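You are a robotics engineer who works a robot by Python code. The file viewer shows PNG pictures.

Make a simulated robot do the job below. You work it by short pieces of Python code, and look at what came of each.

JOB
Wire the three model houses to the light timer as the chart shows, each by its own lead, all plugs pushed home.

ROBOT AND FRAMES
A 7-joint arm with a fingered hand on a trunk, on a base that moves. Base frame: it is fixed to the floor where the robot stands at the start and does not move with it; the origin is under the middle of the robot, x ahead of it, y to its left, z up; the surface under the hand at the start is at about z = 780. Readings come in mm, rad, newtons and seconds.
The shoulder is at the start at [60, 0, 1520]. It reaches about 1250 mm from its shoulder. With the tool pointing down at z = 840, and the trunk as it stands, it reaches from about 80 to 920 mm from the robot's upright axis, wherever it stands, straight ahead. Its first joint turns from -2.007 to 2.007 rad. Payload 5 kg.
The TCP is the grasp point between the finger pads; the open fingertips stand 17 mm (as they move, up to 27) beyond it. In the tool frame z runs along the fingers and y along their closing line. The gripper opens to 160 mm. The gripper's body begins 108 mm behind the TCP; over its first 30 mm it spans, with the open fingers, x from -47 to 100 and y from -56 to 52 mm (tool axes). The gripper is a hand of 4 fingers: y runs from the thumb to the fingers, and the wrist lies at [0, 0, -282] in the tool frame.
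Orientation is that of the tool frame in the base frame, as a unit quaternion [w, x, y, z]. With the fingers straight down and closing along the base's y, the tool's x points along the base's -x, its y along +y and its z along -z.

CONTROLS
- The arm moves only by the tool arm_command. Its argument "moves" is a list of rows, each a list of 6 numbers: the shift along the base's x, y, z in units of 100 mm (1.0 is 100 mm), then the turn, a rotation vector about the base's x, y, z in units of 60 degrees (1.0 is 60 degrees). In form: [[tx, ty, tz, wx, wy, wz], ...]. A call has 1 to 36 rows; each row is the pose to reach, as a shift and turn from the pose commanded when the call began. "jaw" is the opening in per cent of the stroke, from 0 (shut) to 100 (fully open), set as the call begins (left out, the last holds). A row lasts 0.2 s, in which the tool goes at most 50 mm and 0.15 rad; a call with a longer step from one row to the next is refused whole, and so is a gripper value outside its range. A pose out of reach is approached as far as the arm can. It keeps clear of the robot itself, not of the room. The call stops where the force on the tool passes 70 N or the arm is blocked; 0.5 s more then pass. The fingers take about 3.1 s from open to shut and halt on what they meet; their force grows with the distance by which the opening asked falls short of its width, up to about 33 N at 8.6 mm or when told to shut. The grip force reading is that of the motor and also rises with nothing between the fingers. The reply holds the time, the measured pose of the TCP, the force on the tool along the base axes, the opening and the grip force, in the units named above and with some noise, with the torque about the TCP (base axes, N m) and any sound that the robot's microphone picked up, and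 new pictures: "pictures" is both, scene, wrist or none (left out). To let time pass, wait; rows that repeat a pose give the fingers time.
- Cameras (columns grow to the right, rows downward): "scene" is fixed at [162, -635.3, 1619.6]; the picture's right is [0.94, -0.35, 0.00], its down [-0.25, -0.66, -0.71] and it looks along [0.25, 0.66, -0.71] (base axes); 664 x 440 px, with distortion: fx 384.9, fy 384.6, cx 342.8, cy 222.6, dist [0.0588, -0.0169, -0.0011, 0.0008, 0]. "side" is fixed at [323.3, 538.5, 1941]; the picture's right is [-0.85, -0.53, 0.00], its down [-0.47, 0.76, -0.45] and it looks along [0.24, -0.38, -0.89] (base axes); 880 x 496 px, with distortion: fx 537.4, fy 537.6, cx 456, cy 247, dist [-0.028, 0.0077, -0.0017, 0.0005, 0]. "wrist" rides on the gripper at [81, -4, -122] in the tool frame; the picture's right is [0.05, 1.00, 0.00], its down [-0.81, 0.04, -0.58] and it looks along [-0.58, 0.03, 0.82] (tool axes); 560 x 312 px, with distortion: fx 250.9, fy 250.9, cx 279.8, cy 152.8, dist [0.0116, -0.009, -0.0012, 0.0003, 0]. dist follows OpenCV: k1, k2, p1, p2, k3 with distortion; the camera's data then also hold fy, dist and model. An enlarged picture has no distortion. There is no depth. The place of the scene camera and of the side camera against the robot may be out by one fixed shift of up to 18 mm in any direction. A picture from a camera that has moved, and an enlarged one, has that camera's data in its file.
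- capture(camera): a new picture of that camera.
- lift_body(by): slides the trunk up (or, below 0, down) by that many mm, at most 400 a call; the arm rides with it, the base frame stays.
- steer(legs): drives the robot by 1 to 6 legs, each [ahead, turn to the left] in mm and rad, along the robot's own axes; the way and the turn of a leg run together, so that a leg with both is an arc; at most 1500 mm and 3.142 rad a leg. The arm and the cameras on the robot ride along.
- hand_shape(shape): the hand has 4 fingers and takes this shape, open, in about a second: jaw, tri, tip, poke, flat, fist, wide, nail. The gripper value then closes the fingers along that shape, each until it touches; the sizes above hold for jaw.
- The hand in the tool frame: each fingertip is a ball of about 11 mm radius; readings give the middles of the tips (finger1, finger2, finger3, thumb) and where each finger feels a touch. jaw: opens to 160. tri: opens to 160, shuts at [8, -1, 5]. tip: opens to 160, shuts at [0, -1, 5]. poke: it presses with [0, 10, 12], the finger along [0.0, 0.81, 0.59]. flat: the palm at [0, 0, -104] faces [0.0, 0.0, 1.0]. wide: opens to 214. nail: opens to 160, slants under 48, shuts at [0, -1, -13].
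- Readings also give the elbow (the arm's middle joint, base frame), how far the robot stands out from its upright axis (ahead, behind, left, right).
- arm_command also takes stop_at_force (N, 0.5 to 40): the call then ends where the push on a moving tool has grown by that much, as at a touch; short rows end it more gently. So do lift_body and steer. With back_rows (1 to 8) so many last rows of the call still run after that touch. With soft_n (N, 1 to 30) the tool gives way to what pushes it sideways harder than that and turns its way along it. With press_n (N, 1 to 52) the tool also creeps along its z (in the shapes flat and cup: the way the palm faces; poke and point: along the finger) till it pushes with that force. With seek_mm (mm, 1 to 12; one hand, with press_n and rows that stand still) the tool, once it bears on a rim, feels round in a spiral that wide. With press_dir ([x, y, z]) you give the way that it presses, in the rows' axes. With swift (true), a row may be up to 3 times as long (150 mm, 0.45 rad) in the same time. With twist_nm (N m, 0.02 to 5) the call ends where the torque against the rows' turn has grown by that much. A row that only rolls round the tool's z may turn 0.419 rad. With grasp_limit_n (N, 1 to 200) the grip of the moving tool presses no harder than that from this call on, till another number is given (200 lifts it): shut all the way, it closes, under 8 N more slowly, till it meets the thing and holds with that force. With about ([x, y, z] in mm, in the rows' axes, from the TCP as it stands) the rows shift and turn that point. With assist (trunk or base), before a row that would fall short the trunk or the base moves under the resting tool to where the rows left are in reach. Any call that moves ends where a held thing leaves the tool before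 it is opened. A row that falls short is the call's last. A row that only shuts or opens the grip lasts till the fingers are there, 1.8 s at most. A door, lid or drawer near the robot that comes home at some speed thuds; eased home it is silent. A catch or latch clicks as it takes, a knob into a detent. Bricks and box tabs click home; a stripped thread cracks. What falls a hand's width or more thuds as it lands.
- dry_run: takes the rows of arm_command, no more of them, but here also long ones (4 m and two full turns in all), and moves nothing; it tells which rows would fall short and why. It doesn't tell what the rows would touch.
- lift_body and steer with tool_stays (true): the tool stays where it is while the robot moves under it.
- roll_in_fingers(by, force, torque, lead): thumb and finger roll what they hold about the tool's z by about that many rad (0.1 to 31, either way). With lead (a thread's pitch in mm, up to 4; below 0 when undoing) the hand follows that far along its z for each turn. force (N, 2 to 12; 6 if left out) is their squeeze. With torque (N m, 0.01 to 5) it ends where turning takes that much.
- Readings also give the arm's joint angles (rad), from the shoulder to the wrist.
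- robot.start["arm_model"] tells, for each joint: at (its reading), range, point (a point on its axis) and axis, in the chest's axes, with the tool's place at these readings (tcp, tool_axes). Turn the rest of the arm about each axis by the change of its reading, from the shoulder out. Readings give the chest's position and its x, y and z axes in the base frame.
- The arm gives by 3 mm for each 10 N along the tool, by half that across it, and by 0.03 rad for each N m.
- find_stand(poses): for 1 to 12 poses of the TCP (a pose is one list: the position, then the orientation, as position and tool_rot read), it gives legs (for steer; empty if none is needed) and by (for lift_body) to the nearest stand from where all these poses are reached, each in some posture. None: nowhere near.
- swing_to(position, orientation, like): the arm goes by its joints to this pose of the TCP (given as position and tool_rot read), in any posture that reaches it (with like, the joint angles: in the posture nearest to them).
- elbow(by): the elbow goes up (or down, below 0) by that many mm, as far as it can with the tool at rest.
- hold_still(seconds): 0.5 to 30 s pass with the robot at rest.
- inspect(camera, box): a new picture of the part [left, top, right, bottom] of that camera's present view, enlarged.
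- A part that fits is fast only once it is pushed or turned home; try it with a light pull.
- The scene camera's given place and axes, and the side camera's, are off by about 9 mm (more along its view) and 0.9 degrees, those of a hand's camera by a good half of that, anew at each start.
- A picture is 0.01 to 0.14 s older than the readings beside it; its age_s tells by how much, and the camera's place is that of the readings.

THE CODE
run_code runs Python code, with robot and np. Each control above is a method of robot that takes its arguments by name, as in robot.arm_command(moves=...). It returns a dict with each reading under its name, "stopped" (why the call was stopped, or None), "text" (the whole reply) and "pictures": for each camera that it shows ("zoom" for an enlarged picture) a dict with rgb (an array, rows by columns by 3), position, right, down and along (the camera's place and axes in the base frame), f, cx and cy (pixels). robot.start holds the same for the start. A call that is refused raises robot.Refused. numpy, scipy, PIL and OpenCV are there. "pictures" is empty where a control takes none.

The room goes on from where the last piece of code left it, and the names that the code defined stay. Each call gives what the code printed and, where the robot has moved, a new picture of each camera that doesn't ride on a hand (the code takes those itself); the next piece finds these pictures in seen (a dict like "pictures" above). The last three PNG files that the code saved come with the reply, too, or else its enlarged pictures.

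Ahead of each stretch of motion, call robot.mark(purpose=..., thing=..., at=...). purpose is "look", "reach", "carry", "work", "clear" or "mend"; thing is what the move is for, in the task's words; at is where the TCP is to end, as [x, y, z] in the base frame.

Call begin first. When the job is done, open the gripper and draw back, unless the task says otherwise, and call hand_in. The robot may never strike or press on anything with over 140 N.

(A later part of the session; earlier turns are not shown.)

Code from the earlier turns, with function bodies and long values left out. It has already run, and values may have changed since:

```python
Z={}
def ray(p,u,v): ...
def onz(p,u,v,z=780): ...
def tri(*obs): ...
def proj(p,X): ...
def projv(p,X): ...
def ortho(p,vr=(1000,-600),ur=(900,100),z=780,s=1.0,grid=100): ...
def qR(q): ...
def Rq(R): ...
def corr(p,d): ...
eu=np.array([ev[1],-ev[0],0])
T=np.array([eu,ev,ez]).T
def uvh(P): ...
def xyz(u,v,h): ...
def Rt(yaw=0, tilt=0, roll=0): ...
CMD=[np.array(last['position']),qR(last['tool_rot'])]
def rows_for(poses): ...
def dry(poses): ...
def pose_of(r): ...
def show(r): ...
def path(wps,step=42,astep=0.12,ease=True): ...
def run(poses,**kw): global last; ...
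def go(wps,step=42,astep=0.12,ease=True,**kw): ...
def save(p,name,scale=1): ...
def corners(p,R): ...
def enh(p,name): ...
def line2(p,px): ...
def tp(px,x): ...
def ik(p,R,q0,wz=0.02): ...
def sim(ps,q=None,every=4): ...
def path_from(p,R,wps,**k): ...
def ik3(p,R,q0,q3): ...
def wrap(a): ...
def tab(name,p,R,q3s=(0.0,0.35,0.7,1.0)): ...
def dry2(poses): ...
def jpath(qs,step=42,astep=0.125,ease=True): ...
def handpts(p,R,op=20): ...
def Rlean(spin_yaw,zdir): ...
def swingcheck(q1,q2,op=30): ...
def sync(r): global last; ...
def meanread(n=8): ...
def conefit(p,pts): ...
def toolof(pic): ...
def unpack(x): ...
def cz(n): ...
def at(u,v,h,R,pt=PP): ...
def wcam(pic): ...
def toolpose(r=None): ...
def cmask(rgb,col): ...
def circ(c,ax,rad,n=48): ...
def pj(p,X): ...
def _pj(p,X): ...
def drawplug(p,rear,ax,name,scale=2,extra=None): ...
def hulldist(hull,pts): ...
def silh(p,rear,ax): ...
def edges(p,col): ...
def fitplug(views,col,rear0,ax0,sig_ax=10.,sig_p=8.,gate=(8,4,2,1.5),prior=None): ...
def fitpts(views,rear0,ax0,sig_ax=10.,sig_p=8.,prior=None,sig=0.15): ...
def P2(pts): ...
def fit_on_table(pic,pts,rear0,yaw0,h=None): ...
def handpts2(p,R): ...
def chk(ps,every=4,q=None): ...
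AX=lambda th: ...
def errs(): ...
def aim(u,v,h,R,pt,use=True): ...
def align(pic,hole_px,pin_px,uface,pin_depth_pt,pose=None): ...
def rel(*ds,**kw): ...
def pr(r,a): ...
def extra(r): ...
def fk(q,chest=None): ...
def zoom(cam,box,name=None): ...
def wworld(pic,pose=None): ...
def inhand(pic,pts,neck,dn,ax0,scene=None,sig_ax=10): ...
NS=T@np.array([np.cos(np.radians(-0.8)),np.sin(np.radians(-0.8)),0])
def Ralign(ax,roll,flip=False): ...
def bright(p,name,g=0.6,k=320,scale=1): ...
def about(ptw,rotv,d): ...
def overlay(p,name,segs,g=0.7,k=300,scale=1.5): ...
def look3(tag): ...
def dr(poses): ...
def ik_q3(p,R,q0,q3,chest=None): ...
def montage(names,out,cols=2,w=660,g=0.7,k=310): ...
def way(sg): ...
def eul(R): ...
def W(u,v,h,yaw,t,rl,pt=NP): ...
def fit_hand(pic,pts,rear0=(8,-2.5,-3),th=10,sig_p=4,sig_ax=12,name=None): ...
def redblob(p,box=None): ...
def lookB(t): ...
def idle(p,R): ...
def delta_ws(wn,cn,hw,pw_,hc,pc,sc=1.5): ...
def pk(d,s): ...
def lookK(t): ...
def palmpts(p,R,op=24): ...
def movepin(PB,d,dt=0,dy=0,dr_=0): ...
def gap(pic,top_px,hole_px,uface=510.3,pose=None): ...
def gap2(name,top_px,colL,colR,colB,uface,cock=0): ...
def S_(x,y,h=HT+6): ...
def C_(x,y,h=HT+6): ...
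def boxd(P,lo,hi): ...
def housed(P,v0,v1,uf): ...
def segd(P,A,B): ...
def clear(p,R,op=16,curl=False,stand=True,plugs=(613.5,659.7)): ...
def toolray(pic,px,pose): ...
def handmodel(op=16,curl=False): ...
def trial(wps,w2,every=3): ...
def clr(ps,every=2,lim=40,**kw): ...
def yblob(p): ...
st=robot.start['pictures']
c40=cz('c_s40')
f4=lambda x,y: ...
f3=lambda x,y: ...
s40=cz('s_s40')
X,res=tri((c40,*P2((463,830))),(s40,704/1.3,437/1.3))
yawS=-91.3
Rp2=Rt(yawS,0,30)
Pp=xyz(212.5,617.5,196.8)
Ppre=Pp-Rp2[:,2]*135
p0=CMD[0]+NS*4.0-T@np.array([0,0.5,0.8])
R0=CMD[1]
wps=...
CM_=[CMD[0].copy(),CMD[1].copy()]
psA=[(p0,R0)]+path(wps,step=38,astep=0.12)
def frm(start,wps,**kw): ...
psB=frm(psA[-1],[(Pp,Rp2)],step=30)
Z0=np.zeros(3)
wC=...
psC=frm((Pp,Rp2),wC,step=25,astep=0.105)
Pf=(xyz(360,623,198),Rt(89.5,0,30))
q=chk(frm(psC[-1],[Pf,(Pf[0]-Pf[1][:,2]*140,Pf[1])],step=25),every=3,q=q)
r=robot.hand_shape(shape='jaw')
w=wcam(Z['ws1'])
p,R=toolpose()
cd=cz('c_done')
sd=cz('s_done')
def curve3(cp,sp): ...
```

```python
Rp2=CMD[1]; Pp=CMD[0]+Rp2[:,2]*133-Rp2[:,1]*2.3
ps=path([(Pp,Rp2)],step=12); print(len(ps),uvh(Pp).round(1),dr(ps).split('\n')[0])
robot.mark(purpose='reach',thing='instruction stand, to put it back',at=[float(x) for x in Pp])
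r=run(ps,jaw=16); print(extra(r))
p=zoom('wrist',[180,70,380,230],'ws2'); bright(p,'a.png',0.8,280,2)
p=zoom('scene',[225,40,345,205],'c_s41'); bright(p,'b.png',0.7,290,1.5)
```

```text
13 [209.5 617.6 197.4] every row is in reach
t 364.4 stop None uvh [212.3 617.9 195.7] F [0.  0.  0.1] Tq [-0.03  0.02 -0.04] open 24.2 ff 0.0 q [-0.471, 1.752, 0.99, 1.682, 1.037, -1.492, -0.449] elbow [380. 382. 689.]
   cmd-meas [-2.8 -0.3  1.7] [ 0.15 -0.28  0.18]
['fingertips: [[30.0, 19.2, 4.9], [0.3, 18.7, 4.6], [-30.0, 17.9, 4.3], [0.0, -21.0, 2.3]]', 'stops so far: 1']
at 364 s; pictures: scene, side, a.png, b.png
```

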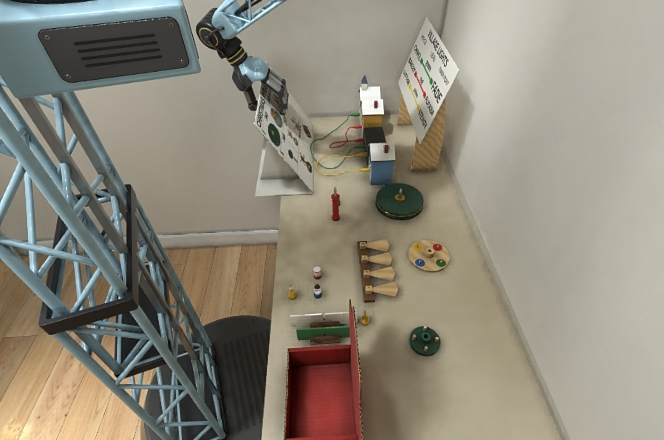

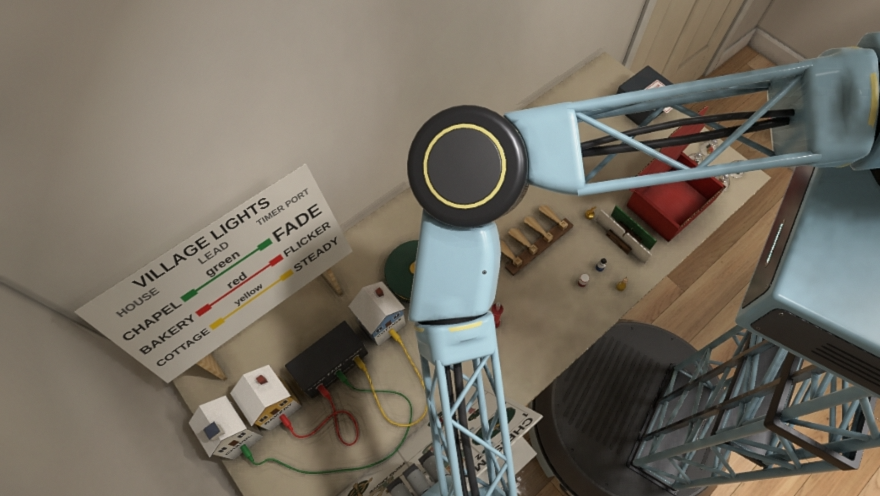

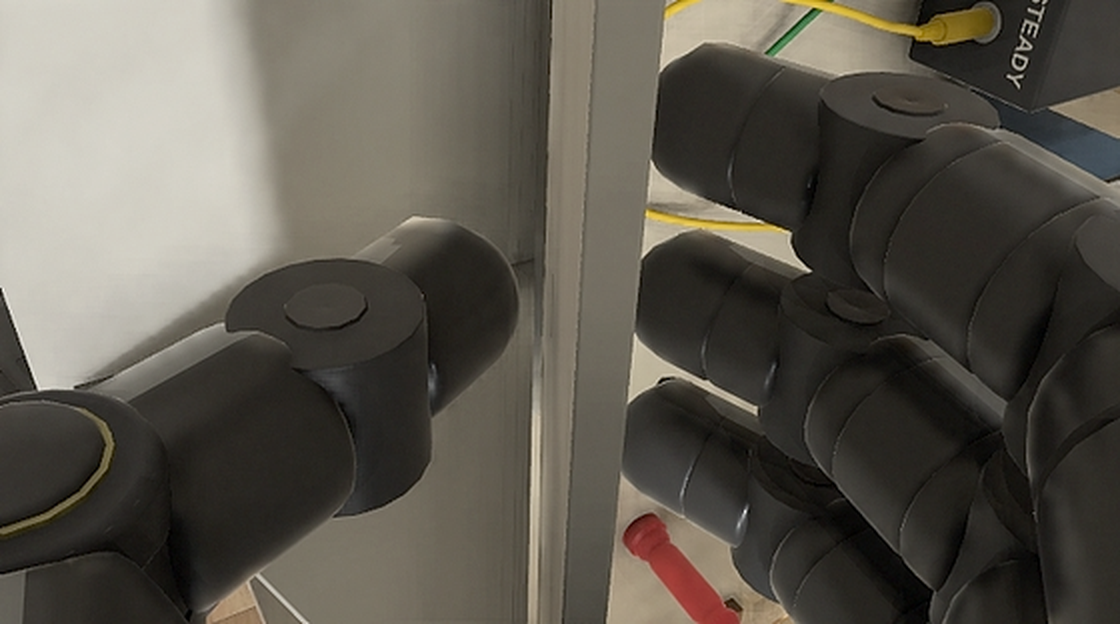

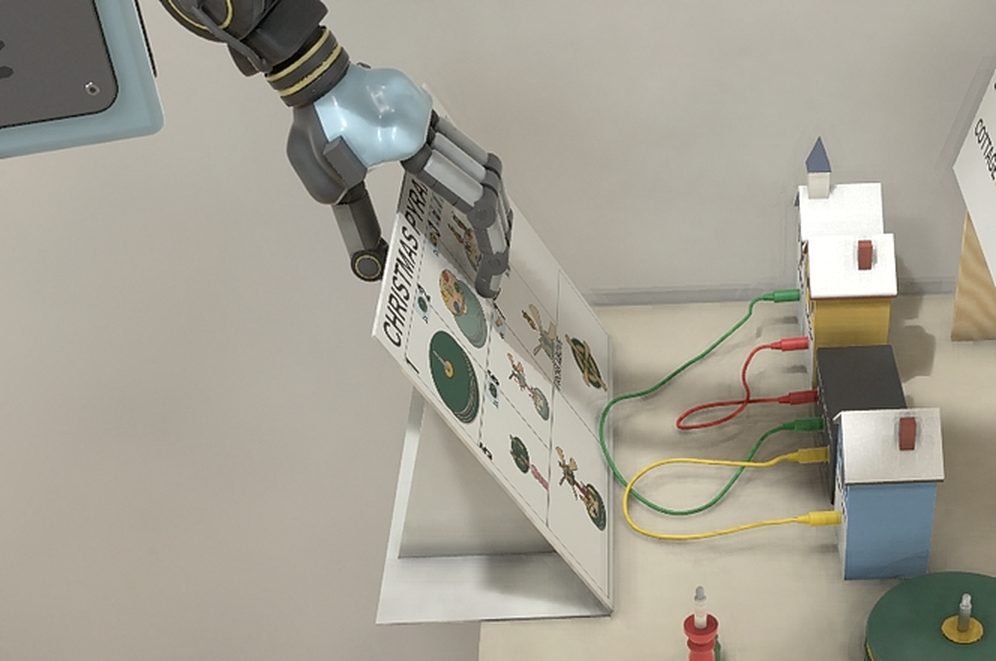

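```python
import inspect as _i
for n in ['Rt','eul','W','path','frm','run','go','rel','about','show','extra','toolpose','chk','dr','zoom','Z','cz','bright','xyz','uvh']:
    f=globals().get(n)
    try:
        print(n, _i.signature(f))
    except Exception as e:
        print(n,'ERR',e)
print(CMD)
print(uvh(CMD[0]) if isinstance(CMD,(tuple,list)) else CMD)
c=robot.capture(camera='scene'); s=robot.capture(camera='side'); w=robot.capture(camera='wrist')
from PIL import Image
Image.fromarray(c['pictures']['scene']['rgb']).save('c_now.png')
Image.fromarray(s['pictures']['side']['rgb']).save('s_now.png')
Image.fromarray(w['pictures']['wrist']['rgb']).save('w_now.png')
print(w['text'])
```

```text
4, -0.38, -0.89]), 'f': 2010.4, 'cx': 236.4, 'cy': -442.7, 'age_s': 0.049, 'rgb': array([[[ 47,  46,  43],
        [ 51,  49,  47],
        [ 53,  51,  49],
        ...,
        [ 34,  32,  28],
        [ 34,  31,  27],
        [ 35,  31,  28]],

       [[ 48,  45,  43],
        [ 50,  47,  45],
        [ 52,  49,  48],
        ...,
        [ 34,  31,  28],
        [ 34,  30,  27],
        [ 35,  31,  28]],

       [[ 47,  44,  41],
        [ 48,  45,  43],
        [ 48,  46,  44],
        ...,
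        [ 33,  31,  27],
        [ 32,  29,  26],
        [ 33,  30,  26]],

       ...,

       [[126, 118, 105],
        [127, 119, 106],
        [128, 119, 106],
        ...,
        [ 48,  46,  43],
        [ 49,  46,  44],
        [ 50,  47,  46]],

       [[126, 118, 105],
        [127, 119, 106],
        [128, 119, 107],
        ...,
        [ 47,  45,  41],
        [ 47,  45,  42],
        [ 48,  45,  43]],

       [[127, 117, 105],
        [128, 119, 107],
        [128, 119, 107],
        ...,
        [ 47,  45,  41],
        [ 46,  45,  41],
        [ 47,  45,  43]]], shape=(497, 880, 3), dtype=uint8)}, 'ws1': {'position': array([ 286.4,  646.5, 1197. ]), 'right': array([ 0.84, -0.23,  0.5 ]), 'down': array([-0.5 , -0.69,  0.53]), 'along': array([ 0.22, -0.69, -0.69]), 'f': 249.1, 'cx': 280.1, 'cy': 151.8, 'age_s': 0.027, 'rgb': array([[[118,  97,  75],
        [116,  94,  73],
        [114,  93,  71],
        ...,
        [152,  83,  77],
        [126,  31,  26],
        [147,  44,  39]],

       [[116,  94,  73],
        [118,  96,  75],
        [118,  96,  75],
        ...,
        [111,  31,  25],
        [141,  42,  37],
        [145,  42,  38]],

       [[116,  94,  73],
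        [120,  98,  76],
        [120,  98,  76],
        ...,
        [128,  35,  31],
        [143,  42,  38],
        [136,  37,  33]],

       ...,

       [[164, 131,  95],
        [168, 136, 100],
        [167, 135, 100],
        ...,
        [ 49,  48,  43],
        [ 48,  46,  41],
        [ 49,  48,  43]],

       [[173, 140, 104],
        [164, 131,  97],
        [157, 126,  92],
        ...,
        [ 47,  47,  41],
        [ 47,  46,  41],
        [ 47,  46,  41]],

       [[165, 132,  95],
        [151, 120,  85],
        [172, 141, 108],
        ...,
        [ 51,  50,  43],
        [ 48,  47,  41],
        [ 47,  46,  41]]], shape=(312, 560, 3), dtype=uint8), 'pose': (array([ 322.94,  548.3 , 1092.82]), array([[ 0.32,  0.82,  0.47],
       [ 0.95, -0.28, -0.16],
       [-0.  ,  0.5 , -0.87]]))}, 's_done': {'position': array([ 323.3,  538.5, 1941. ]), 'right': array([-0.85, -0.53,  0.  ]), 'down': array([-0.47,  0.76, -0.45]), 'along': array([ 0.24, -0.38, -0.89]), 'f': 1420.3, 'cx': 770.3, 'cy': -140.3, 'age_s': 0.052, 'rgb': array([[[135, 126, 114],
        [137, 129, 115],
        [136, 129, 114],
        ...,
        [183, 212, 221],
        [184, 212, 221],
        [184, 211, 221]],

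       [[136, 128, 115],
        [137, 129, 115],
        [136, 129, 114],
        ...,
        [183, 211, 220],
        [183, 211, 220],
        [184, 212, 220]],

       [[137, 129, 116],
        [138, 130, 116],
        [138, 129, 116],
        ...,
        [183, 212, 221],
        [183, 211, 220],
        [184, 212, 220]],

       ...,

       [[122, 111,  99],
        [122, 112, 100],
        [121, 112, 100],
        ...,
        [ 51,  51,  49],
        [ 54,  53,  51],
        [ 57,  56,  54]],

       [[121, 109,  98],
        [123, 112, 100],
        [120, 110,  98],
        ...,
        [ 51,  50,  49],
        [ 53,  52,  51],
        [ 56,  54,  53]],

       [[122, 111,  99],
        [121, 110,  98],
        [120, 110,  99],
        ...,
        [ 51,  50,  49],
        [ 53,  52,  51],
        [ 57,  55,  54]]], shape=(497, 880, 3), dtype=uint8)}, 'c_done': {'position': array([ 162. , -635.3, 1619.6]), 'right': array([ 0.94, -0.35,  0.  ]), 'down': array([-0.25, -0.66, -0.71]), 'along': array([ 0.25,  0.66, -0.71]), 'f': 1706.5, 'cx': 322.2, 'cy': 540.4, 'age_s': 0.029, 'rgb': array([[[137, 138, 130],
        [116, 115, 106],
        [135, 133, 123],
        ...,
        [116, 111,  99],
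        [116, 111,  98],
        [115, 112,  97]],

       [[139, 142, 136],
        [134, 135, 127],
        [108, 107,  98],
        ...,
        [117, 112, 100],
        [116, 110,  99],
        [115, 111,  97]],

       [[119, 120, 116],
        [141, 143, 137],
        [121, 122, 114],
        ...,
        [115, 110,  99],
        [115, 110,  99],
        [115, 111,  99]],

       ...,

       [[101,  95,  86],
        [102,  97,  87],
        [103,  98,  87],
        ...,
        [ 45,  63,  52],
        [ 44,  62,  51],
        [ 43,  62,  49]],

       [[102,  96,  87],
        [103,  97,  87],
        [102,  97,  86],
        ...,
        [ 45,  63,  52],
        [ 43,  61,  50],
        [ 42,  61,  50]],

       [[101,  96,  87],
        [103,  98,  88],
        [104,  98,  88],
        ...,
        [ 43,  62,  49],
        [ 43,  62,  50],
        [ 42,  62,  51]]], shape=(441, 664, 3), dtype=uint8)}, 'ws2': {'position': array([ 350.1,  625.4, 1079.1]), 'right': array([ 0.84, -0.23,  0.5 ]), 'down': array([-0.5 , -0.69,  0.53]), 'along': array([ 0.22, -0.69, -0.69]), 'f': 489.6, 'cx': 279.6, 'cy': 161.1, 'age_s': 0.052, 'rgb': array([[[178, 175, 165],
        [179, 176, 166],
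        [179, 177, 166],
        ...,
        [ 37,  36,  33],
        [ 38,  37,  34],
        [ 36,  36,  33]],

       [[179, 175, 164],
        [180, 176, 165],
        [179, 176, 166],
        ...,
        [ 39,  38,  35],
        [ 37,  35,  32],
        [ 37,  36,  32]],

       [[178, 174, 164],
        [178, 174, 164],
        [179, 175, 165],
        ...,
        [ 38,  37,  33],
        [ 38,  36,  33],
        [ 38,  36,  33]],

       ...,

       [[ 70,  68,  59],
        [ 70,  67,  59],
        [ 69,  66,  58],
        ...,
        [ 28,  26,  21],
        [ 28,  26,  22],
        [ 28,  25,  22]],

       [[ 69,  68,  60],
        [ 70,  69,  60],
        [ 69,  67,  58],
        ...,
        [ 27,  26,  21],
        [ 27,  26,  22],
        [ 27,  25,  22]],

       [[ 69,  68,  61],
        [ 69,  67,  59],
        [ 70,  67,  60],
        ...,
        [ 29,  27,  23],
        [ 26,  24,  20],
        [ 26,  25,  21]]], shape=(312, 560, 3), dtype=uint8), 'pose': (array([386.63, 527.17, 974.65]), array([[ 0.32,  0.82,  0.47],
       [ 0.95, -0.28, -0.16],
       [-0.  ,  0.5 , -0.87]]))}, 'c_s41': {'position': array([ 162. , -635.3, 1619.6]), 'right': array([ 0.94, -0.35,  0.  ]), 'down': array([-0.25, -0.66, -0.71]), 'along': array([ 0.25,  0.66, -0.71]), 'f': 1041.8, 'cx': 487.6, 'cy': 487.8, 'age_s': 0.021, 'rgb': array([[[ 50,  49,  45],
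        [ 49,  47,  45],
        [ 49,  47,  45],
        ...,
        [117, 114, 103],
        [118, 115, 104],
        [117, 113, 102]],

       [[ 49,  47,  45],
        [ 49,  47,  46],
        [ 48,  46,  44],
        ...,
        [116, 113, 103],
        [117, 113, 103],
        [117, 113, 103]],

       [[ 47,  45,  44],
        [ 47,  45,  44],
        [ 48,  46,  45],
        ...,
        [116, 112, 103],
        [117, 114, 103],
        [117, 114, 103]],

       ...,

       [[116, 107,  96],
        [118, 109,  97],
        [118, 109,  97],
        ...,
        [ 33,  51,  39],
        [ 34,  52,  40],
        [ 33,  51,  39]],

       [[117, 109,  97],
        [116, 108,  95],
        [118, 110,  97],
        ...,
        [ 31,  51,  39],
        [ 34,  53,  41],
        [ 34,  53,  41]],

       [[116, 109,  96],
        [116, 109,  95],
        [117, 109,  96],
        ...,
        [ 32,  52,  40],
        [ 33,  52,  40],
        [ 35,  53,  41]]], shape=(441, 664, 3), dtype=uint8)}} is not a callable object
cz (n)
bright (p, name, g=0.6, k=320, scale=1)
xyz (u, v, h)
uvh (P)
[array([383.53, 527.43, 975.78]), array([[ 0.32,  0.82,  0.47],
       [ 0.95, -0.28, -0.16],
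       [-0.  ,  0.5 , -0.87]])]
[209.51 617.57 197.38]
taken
at 364 s; pictures: c_now.png, s_now.png, w_now.png
```

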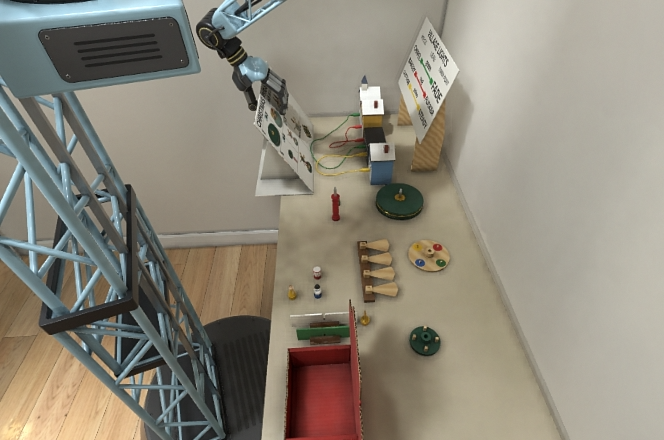

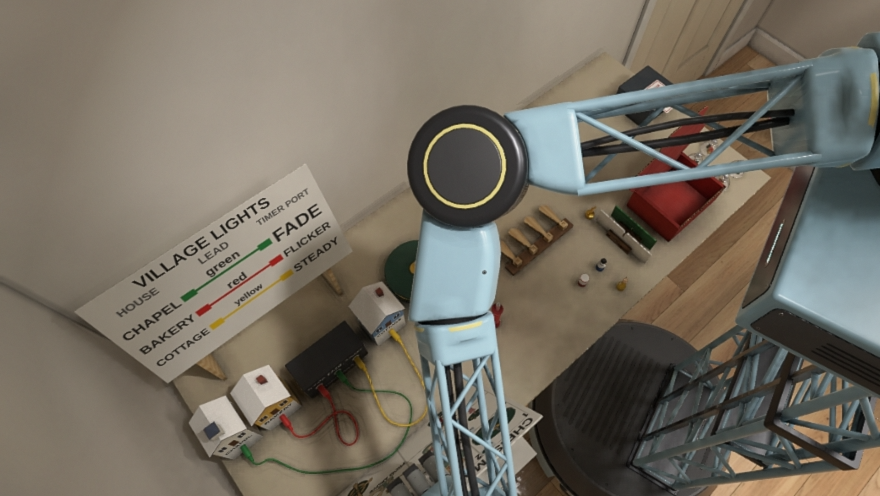

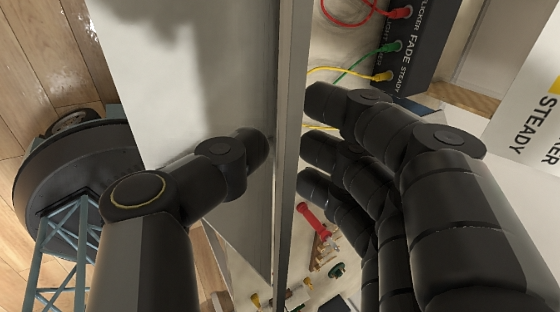

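```python
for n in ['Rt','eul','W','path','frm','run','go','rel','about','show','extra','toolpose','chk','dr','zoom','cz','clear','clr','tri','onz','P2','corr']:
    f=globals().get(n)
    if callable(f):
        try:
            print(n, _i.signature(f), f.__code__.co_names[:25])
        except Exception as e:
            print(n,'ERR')
print(uvh(CMD[0]), eul(CMD[1]))
```

```text
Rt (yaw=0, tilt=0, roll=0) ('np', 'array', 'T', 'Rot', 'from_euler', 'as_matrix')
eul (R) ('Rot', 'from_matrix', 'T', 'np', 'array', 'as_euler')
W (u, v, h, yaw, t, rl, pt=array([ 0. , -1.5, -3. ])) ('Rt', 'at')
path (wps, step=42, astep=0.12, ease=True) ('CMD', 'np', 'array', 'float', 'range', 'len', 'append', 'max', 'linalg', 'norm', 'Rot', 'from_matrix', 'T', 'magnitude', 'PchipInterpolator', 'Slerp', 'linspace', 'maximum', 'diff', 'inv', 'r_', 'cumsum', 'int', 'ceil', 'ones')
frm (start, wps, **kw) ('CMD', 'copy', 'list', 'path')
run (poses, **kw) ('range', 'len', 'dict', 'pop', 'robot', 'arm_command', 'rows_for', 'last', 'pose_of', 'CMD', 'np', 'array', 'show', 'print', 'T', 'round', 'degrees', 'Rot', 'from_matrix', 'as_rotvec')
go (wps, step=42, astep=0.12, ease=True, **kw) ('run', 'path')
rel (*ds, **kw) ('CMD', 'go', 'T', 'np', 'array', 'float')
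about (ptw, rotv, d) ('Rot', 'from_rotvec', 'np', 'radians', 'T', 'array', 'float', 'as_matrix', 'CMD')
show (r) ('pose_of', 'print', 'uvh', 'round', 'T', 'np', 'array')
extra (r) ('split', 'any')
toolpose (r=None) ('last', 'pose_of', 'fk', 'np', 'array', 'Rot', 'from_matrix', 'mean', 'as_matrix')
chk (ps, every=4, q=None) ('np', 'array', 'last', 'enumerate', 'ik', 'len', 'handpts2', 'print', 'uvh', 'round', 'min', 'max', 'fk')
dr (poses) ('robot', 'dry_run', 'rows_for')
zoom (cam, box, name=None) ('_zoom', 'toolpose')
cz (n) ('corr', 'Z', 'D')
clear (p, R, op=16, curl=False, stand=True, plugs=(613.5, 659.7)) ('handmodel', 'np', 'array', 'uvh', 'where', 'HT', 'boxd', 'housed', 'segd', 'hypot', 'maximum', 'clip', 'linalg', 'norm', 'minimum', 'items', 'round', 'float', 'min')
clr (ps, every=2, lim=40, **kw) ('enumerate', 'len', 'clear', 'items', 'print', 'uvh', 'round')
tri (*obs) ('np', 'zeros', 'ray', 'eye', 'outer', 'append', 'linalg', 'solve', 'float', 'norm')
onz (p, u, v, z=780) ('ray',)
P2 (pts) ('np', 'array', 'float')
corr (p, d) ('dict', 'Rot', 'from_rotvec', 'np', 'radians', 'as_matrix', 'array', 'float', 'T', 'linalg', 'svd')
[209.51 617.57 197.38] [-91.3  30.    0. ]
at 364 s; pictures: none, as the robot has not moved
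```

```python
print(np.abs(Rt(-91.3,0,30)-CMD[1]).max())
robot.mark(purpose='reach', thing='instruction stand (grip it to put it back)', at=[float(x) for x in CMD[0]])
r=run([tuple(CMD)]*4, jaw=0)
print(r['text'])
p=zoom('scene',[225,40,345,205],'c_s50')
w=robot.capture(camera='wrist'); Image.fromarray(w['pictures']['wrist']['rgb']).save('w_now.png')
```

```text
4.440892098500626e-16
t 367.0 stop None uvh [211.3 619.2 196.4] F [-0.8  0.3  0.1] Tq [-0.06 -0.04  0.01] open 0.0 ff 33.0 q [-0.473, 1.752, 0.99, 1.682, 1.038, -1.494, -0.449] elbow [380. 382. 688.]
   cmd-meas [-1.8 -1.7  1. ] [ 0.2  -0.15  0.09]
time: 367.0
position: [385.7, 528.5, 974.8]
tool_rot: [0.211, 0.785, 0.564, 0.149]
wrist_force: [-0.7, 0.5, 0.1]
mean force: [-0.03, -0.22, 0.15]
torque: [-0.07, -0.02, 0.01]
opening: 0.0
finger_force: 33.0
shape: jaw
fingertips: [[30.0, 7.6, 6.3], [-0.3, 7.5, 5.5], [-29.9, 7.4, 6.1], [-0.2, -12.4, 2.8]]
touch: [[29.8, 0.2, 5.3], [-0.5, -0.6, 6.3], [-29.0, 0.1, 6.2], [-0.4, -2.2, 3.5]]
joint angles: [-0.473, 1.752, 0.99, 1.682, 1.038, -1.494, -0.449]
elbow: [476.0, 251.9, 1466.5]
joints allow a turn about the tool's z of: [1.047, -2.618]
trunk travel left (down, up): [-937.0, 53.0]
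robot x, y, heading: [3.4, -1.6, -0.001]
stands out: [563.0, 310.0, 657.0, 350.0]
chest position: [0.4, 0.1, 1581.2]
chest axes: [[1.0, 0.0, -0.0001], [0.0, 1.0, -0.0004], [0.0001, 0.0004, 1.0]]
stops so far: 1
at 367 s; pictures: scene, side, w_now.png
```

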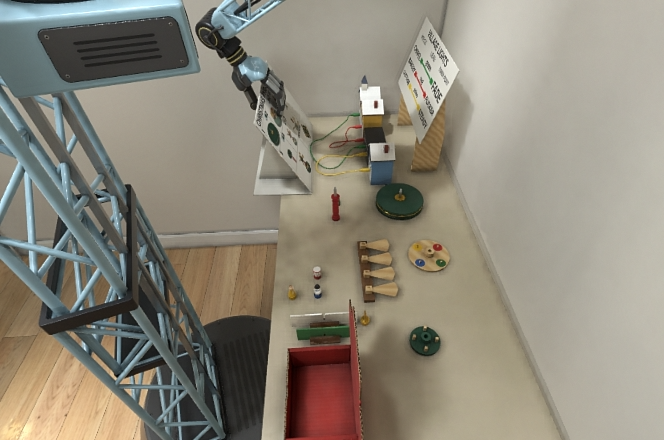

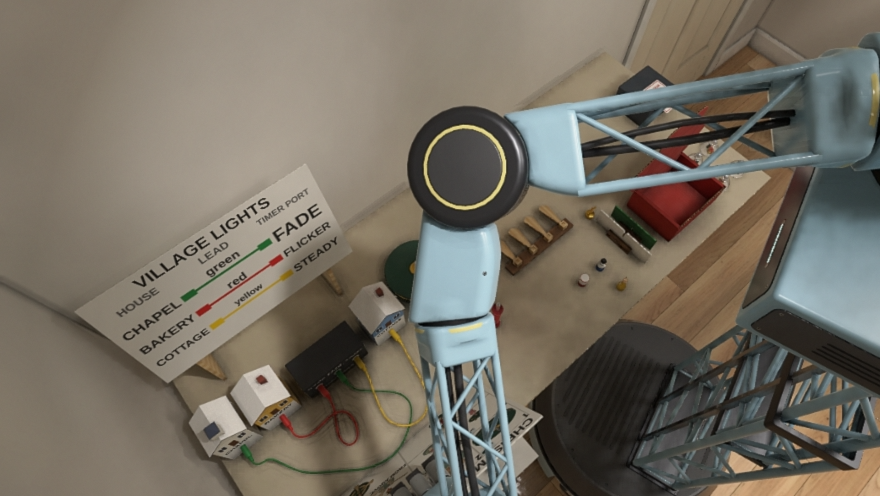

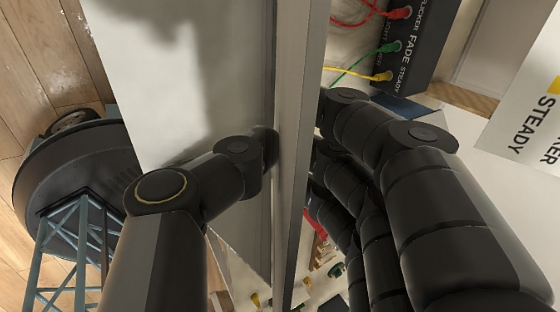

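```python
z3=np.zeros(3)
def Wt(u,v,h,yaw): return W(u,v,h,yaw,0,30,pt=z3)
foot=np.array([319.,2.7]); p0=np.array([209.5,197.4]); rad=np.linalg.norm(p0-foot); a0=np.arctan2(foot[0]-p0[0],p0[1]-foot[1])
print(rad,np.degrees(a0))
lift=[]
for da in [1.2,3.2,5.4,7.4,8.6]:
    a=a0-np.radians(da)
    lift.append(Wt(foot[0]-rad*np.sin(a),617.6,foot[1]+rad*np.cos(a)+0.25*da,-91.3))
ue=uvh(lift[-1][0]); print(ue)
for dh,du in [(7,0.7),(17,0.7),(29,0),(39,-0.5),(44,-1)]:
    lift.append(Wt(ue[0]+du,618.5,ue[2]+dh,-91.3))
for p in lift: print(uvh(p[0]).round(1))
d=dr(lift); print(d if isinstance(d,str) else (d['text'] if d else None))
turn=frm(lift[-1],[Wt(236,620,268,-66),Wt(225,620,270,0),Wt(250,621,270,66),Wt(300,622,258,88),Wt(326,626,228,88.5)],step=25,astep=0.105)
print(len(turn))
chk(lift+turn,every=4)
```

```text
223.37936341569247 29.353561884337044
[239.85 617.6  213.73]
[213.6 617.6 200. ]
[220.5 617.6 204. ]
[228.3 617.6 208.2]
[235.5 617.6 211.7]
[239.8 617.6 213.7]
[240.5 618.5 220.7]
[240.5 618.5 230.7]
[239.8 618.5 242.7]
[239.3 618.5 252.7]
[238.8 618.5 257.7]
every row is in reach
fingertips at the last pose, as now bent (base frame): [[432.0, 545.0, 1034.0], [422.0, 516.0, 1034.0], [412.0, 488.0, 1034.0], [404.0, 522.0, 1027.0]]
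33
0 [214. 618. 200.] [-0.46  1.74  0.99  1.7   1.04 -1.5  -0.44] 0.0 u 18.0 318.0 elb [385. 383. 690.]
4 [240. 618. 214.] [-0.42  1.71  0.99  1.72  1.04 -1.49 -0.47] 0.0 u 44.0 344.0 elb [401. 372. 704.]
8 [239. 618. 253.] [-0.41  1.66  1.03  1.77  1.08 -1.52 -0.48] 0.0 u 43.0 344.0 elb [409. 370. 729.]
12 [237. 620. 265.] [-0.38  1.61  0.98  1.88  0.99 -1.44 -0.62] 0.0 u 45.0 347.0 elb [421. 362. 756.]
16 [234. 620. 269.] [-0.34  1.53  0.9   2.    0.81 -1.25 -0.86] 0.0 u 67.0 341.0 elb [440. 344. 791.]
20 [229. 620. 270.] [-0.29  1.46  0.81  2.07  0.63 -1.01 -1.1 ] 0.0 u 97.0 315.0 elb [456. 322. 825.]
24 [225. 620. 270.] [-0.25  1.38  0.73  2.08  0.49 -0.7  -1.35] 0.0 u 118.0 275.0 elb [465. 304. 860.]
28 [227. 620. 270.] [-0.26  1.31  0.63  2.01  0.35 -0.34 -1.57] 0.0 u 146.0 329.0 elb [460. 302. 895.]
32 [236. 620. 270.] [-0.3   1.27  0.55  1.88  0.19  0.03 -1.74] 0.0 u 135.0 387.0 elb [448. 313. 912.]
36 [251. 621. 270.] [-0.34  1.28  0.51  1.71  0.02  0.38 -1.92] 0.0 u 140.0 436.0 elb [438. 328. 906.]
40 [310. 623. 250.] [-0.36  1.37  0.49  1.44 -0.13  0.72 -2.14] 0.0 u 205.0 506.0 elb [438. 339. 862.]
42 [326. 626. 228.] [-0.36  1.41  0.49  1.37 -0.14  0.75 -2.17] 0.0 u 222.0 522.0 elb [441. 340. 838.]
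at 367 s; pictures: scene, side
```

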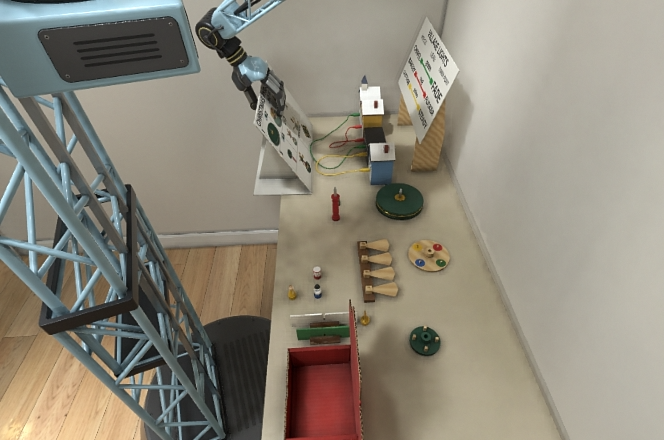

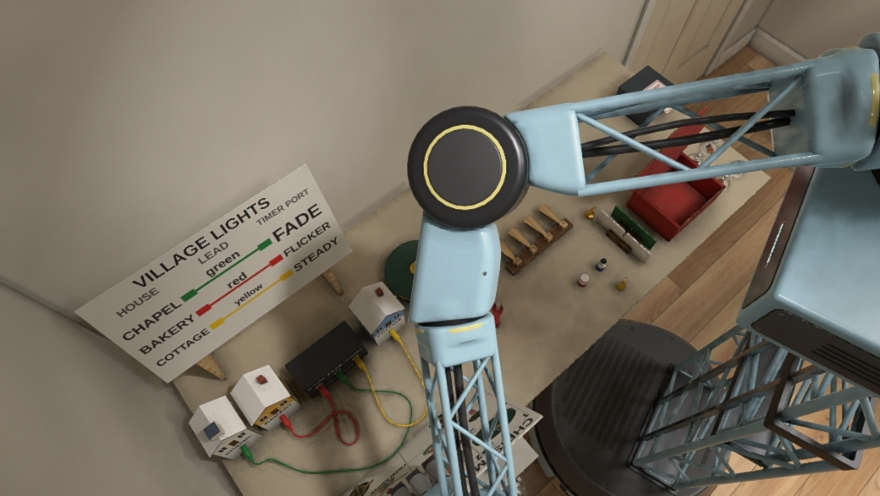

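```python
robot.mark(purpose='carry', thing='instruction stand (back to its place)', at=[float(x) for x in lift[-1][0]])
r=run(lift)
print(r['text'])
p=zoom('scene',[225,30,395,215],'c_s51')
p=zoom('side',[215,300,560,495],'s_s51')
```

```text
t 369.5 stop None uvh [240.9 617.5 257.8] F [ 0.7  0.2 -2.7] Tq [ 0.01  0.03 -0.02] open 0.0 ff 32.9 q [-0.407, 1.66, 1.026, 1.768, 1.091, -1.517, -0.483] elbow [410. 371. 737.]
   cmd-meas [-2.1  1.  -0.1] [ 0.19 -0.39  0.27]
time: 369.5
position: [413.5, 518.0, 1036.2]
tool_rot: [0.21, 0.786, 0.563, 0.147]
wrist_force: [0.7, 0.0, -2.7]
torque: [0.02, 0.02, -0.02]
opening: 0.0
finger_force: 32.9
shape: jaw
fingertips: [[30.0, 7.6, 6.3], [-0.3, 7.5, 5.5], [-29.9, 7.4, 6.1], [-0.2, -12.4, 2.8]]
touch: [[30.5, 0.4, 5.6], [0.2, 0.4, 5.2], [-29.9, -0.1, 5.0], [-1.0, -2.9, 5.4]]
joint angles: [-0.407, 1.66, 1.026, 1.768, 1.091, -1.517, -0.483]
elbow: [502.0, 231.9, 1514.9]
joints allow a turn about the tool's z of: [1.571, -2.618]
trunk travel left (down, up): [-937.0, 53.0]
robot x, y, heading: [3.4, -1.6, -0.001]
stands out: [587.0, 310.0, 648.0, 350.0]
chest position: [0.4, -0.4, 1579.6]
chest axes: [[1.0, 0.0, -0.0002], [0.0, 1.0, -0.0004], [0.0002, 0.0004, 1.0]]
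stops so far: 1
at 369 s; pictures: scene, side, 807_zoom.png, 808_zoom.png
```

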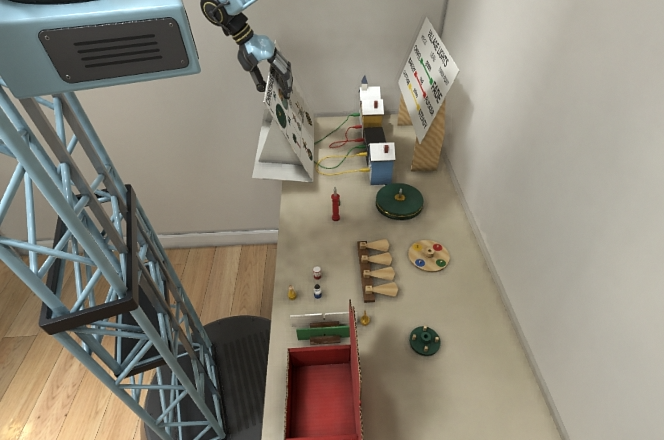

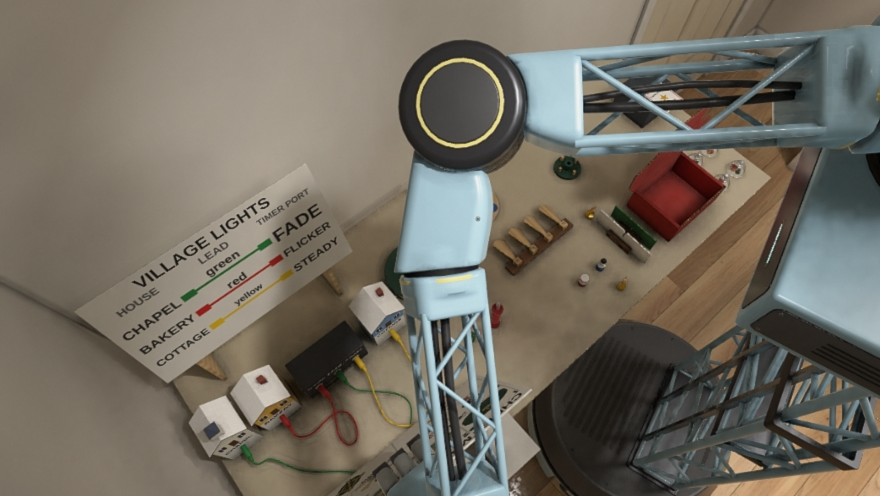

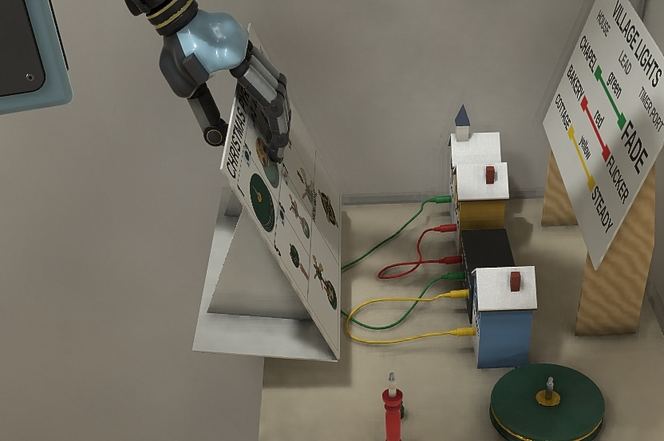

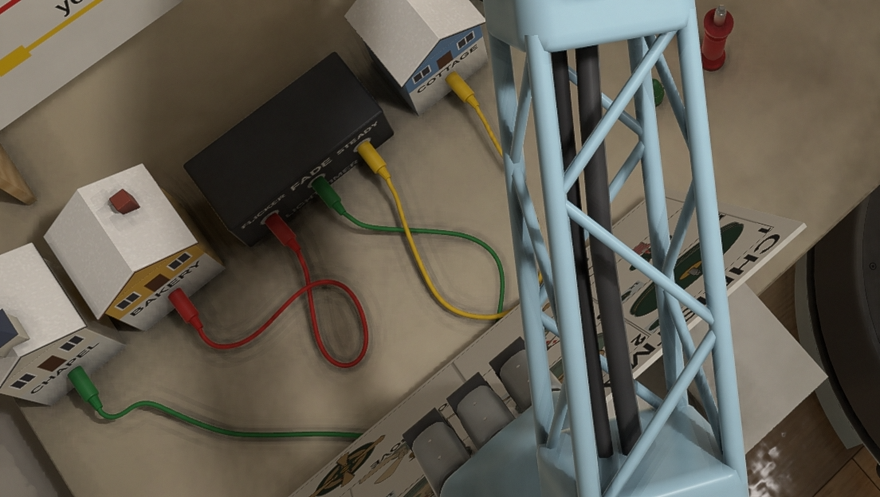

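```python
pc=cz('c_s51')
def onv(p,x,y,v):
    o,d=ray(p,x,y)
    a=uvh(o); b=uvh(o+d*100)
    t=(v-a[1])/(b[1]-a[1]); return a+t*(b-a)
for nm,xy in dict(foot=(340,360),rear=(193,351),top=(222,166)).items():
    print(nm,[onv(pc,*xy,v).round(0) for v in (400,410)])
print('fartop',[onv(pc,249,25,v).round(0) for v in (820,830)])
turn=path([Wt(236,620,268,-66),Wt(225,620,270,0),Wt(250,621,270,66),Wt(300,622,262,88),Wt(322,626,250,88.5)],step=25,astep=0.105)
print(len(turn))
d=dr(turn); print(d if isinstance(d,str) else (d['text'] if d else None))
for p in turn[::2]: print(uvh(p[0]).round(0), eul(p[1]).round(1))
```

```text
foot [array([319., 400.,  58.]), array([318., 410.,  49.])]
rear [array([130., 400.,  85.]), array([128., 410.,  77.])]
top [array([207., 400., 341.]), array([205., 410., 336.])]
fartop [array([214., 820., 333.]), array([213., 830., 329.])]
33
every row is in reach
fingertips at the last pose, as now bent (base frame): [[475.0, 477.0, 1026.0], [485.0, 505.0, 1026.0], [494.0, 533.0, 1026.0], [503.0, 499.0, 1019.0]]
[239. 619. 259.] [-88.4  30.    0. ]
[237. 620. 265.] [-76.6  30.   -0. ]
[236. 620. 268.] [-64.9  30.   -0. ]
[234. 620. 269.] [-53.2  30.   -0. ]
[231. 620. 269.] [-41.4  30.   -0. ]
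[229. 620. 270.] [-29.7  30.   -0. ]
[227. 620. 270.] [-18.  30.  -0.]
[225. 620. 270.] [-6.2 30.   0. ]
[225. 620. 270.] [ 5.5 30.  -0. ]
[227. 620. 270.] [17.2 30.  -0. ]
[230. 620. 270.] [29. 30. -0.]
[235. 620. 270.] [40.7 30.  -0. ]
[241. 621. 270.] [52.4 30.  -0. ]
[249. 621. 270.] [64.2 30.  -0. ]
[266. 621. 268.] [75.9 30.  -0. ]
[299. 622. 262.] [87.6 30.  -0. ]
[322. 626. 250.] [88.5 30.  -0. ]
at 369 s; pictures: scene, side
```

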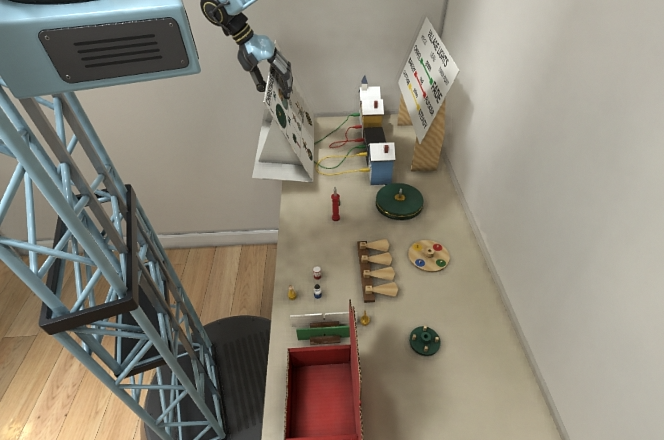

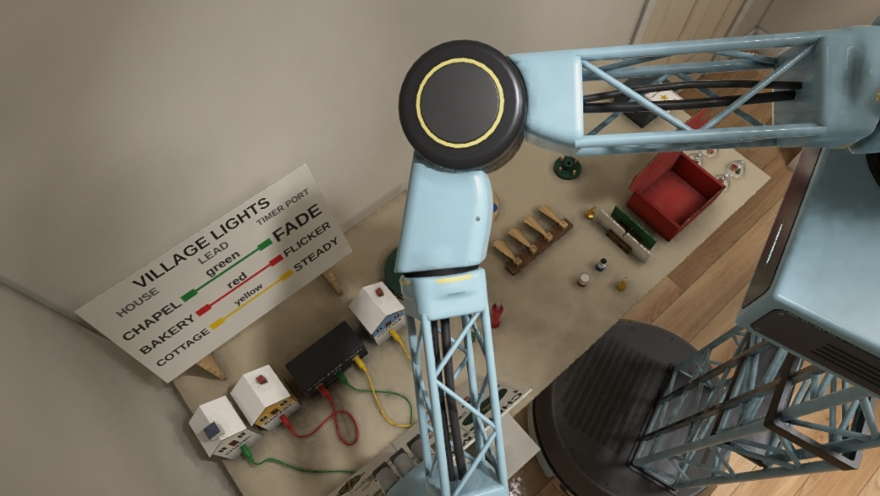

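```python
robot.mark(purpose='carry', thing='instruction stand (back to its place)', at=[float(x) for x in turn[-1][0]])
r=run(turn)
print(r['text'])
p=zoom('scene',[265,30,435,215],'c_s52')
p=zoom('side',[215,270,560,495],'s_s52')
```

```text
t 376.5 stop None uvh [321.5 626.3 249.4] F [ 0.4  0.2 -2.7] Tq [-0.03  0.01  0.01] open 0.0 ff 33.0 q [-0.365, 1.37, 0.471, 1.41, -0.101, 0.738, -2.175] elbow [435. 340. 863.]
   cmd-meas [ 0.5 -0.3  0.6] [-0.14  0.36  0.32]
time: 376.5
position: [493.1, 502.5, 1027.8]
tool_rot: [-0.147, -0.561, 0.787, 0.21]
wrist_force: [0.5, 0.1, -2.7]
torque: [-0.02, 0.02, 0.01]
opening: 0.0
finger_force: 33.0
shape: jaw
fingertips: [[30.0, 9.6, 5.9], [-0.3, 7.5, 5.5], [-29.9, 7.4, 6.1], [-0.2, -12.4, 2.8]]
touch: [[30.3, 0.7, 5.1], [1.1, 0.1, 4.7], [-29.8, 0.3, 4.6], [0.4, -3.7, 4.6]]
joint angles: [-0.365, 1.37, 0.471, 1.41, -0.101, 0.738, -2.175]
elbow: [516.2, 195.4, 1641.7]
joints allow a turn about the tool's z of: [5.934, -1.396]
trunk travel left (down, up): [-937.0, 53.0]
robot x, y, heading: [3.4, -1.6, -0.001]
stands out: [691.0, 310.0, 554.0, 350.0]
chest position: [-1.4, 1.4, 1579.6]
chest axes: [[1.0, 0.0001, -0.0002], [-0.0001, 1.0, -0.0003], [0.0002, 0.0003, 1.0]]
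stops so far: 1
at 376 s; pictures: scene, side, 813_zoom.png, 814_zoom.png
```

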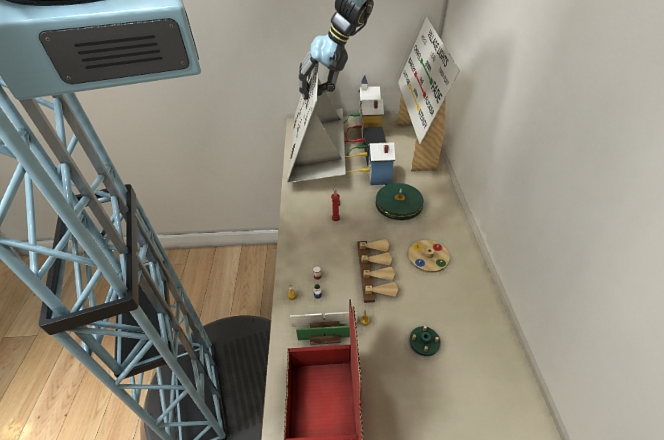

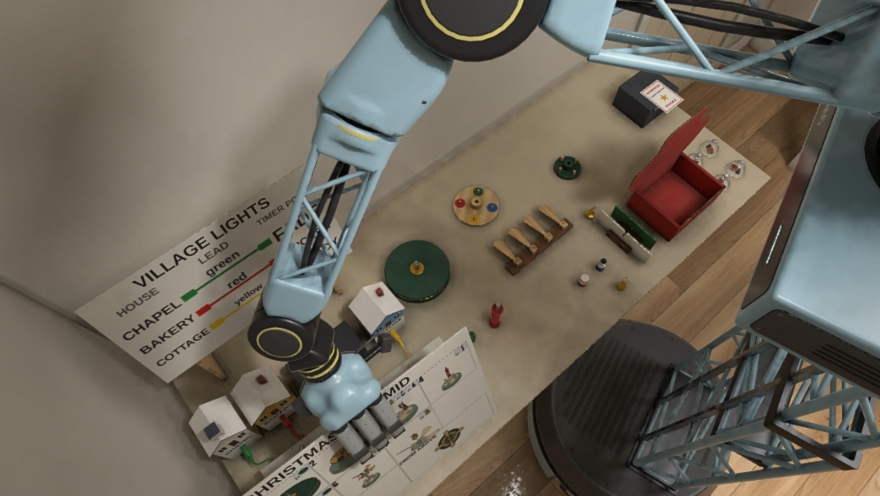

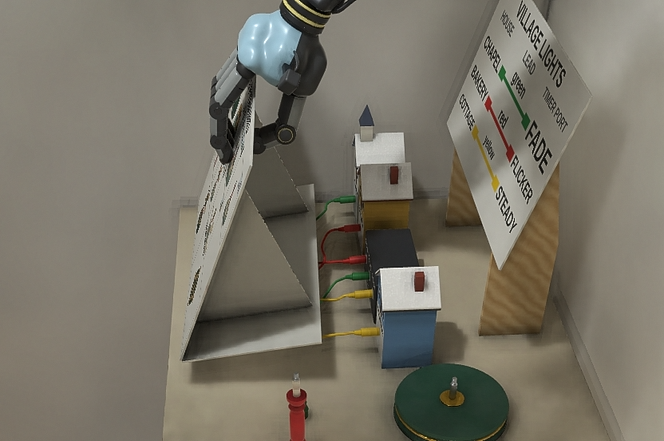

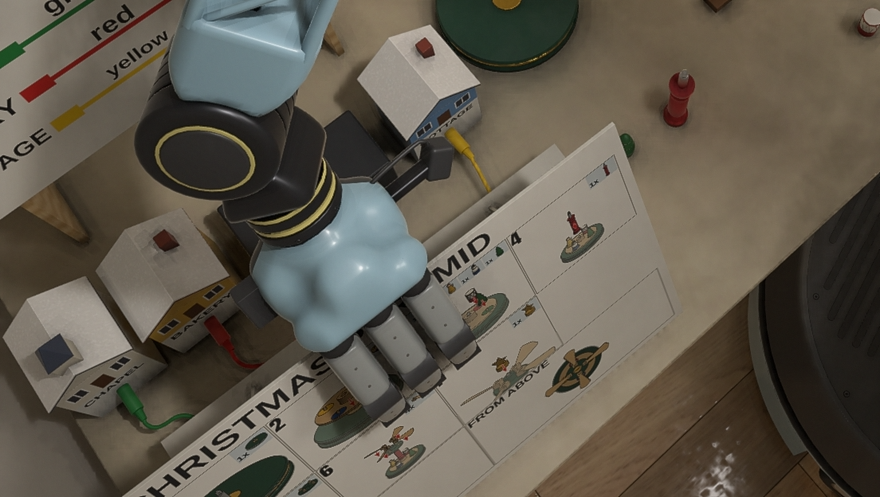

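```python
pc=cz('c_s52'); ps_=cz('s_s52')
for nm,(a,b) in dict(foot=((181,361),(679,314)),rear=((321,344),(556,144)),farrear=((314,184),(160,446))).items():
    P,e=tri((pc,*a),(ps_,*b))[:2]
    print(nm,uvh(P).round(1),e)
bright(pc,'a.png',0.8,290,2)
Image.fromarray(st['scene']['rgb'][30:215,265:435]).resize((680,740),Image.LANCZOS).save('b.png')
```

```text
foot [232.3 423.7  41.9] [0.6199692113368582, 0.6199692113367644]
rear [422.  410.4  69.7] [0.2831698604508653, 0.2831698604507629]
farrear [442.4 840.1  62. ] [0.24644530657963298, 0.24644530657940653]
at 376 s; pictures: a.png, b.png
```

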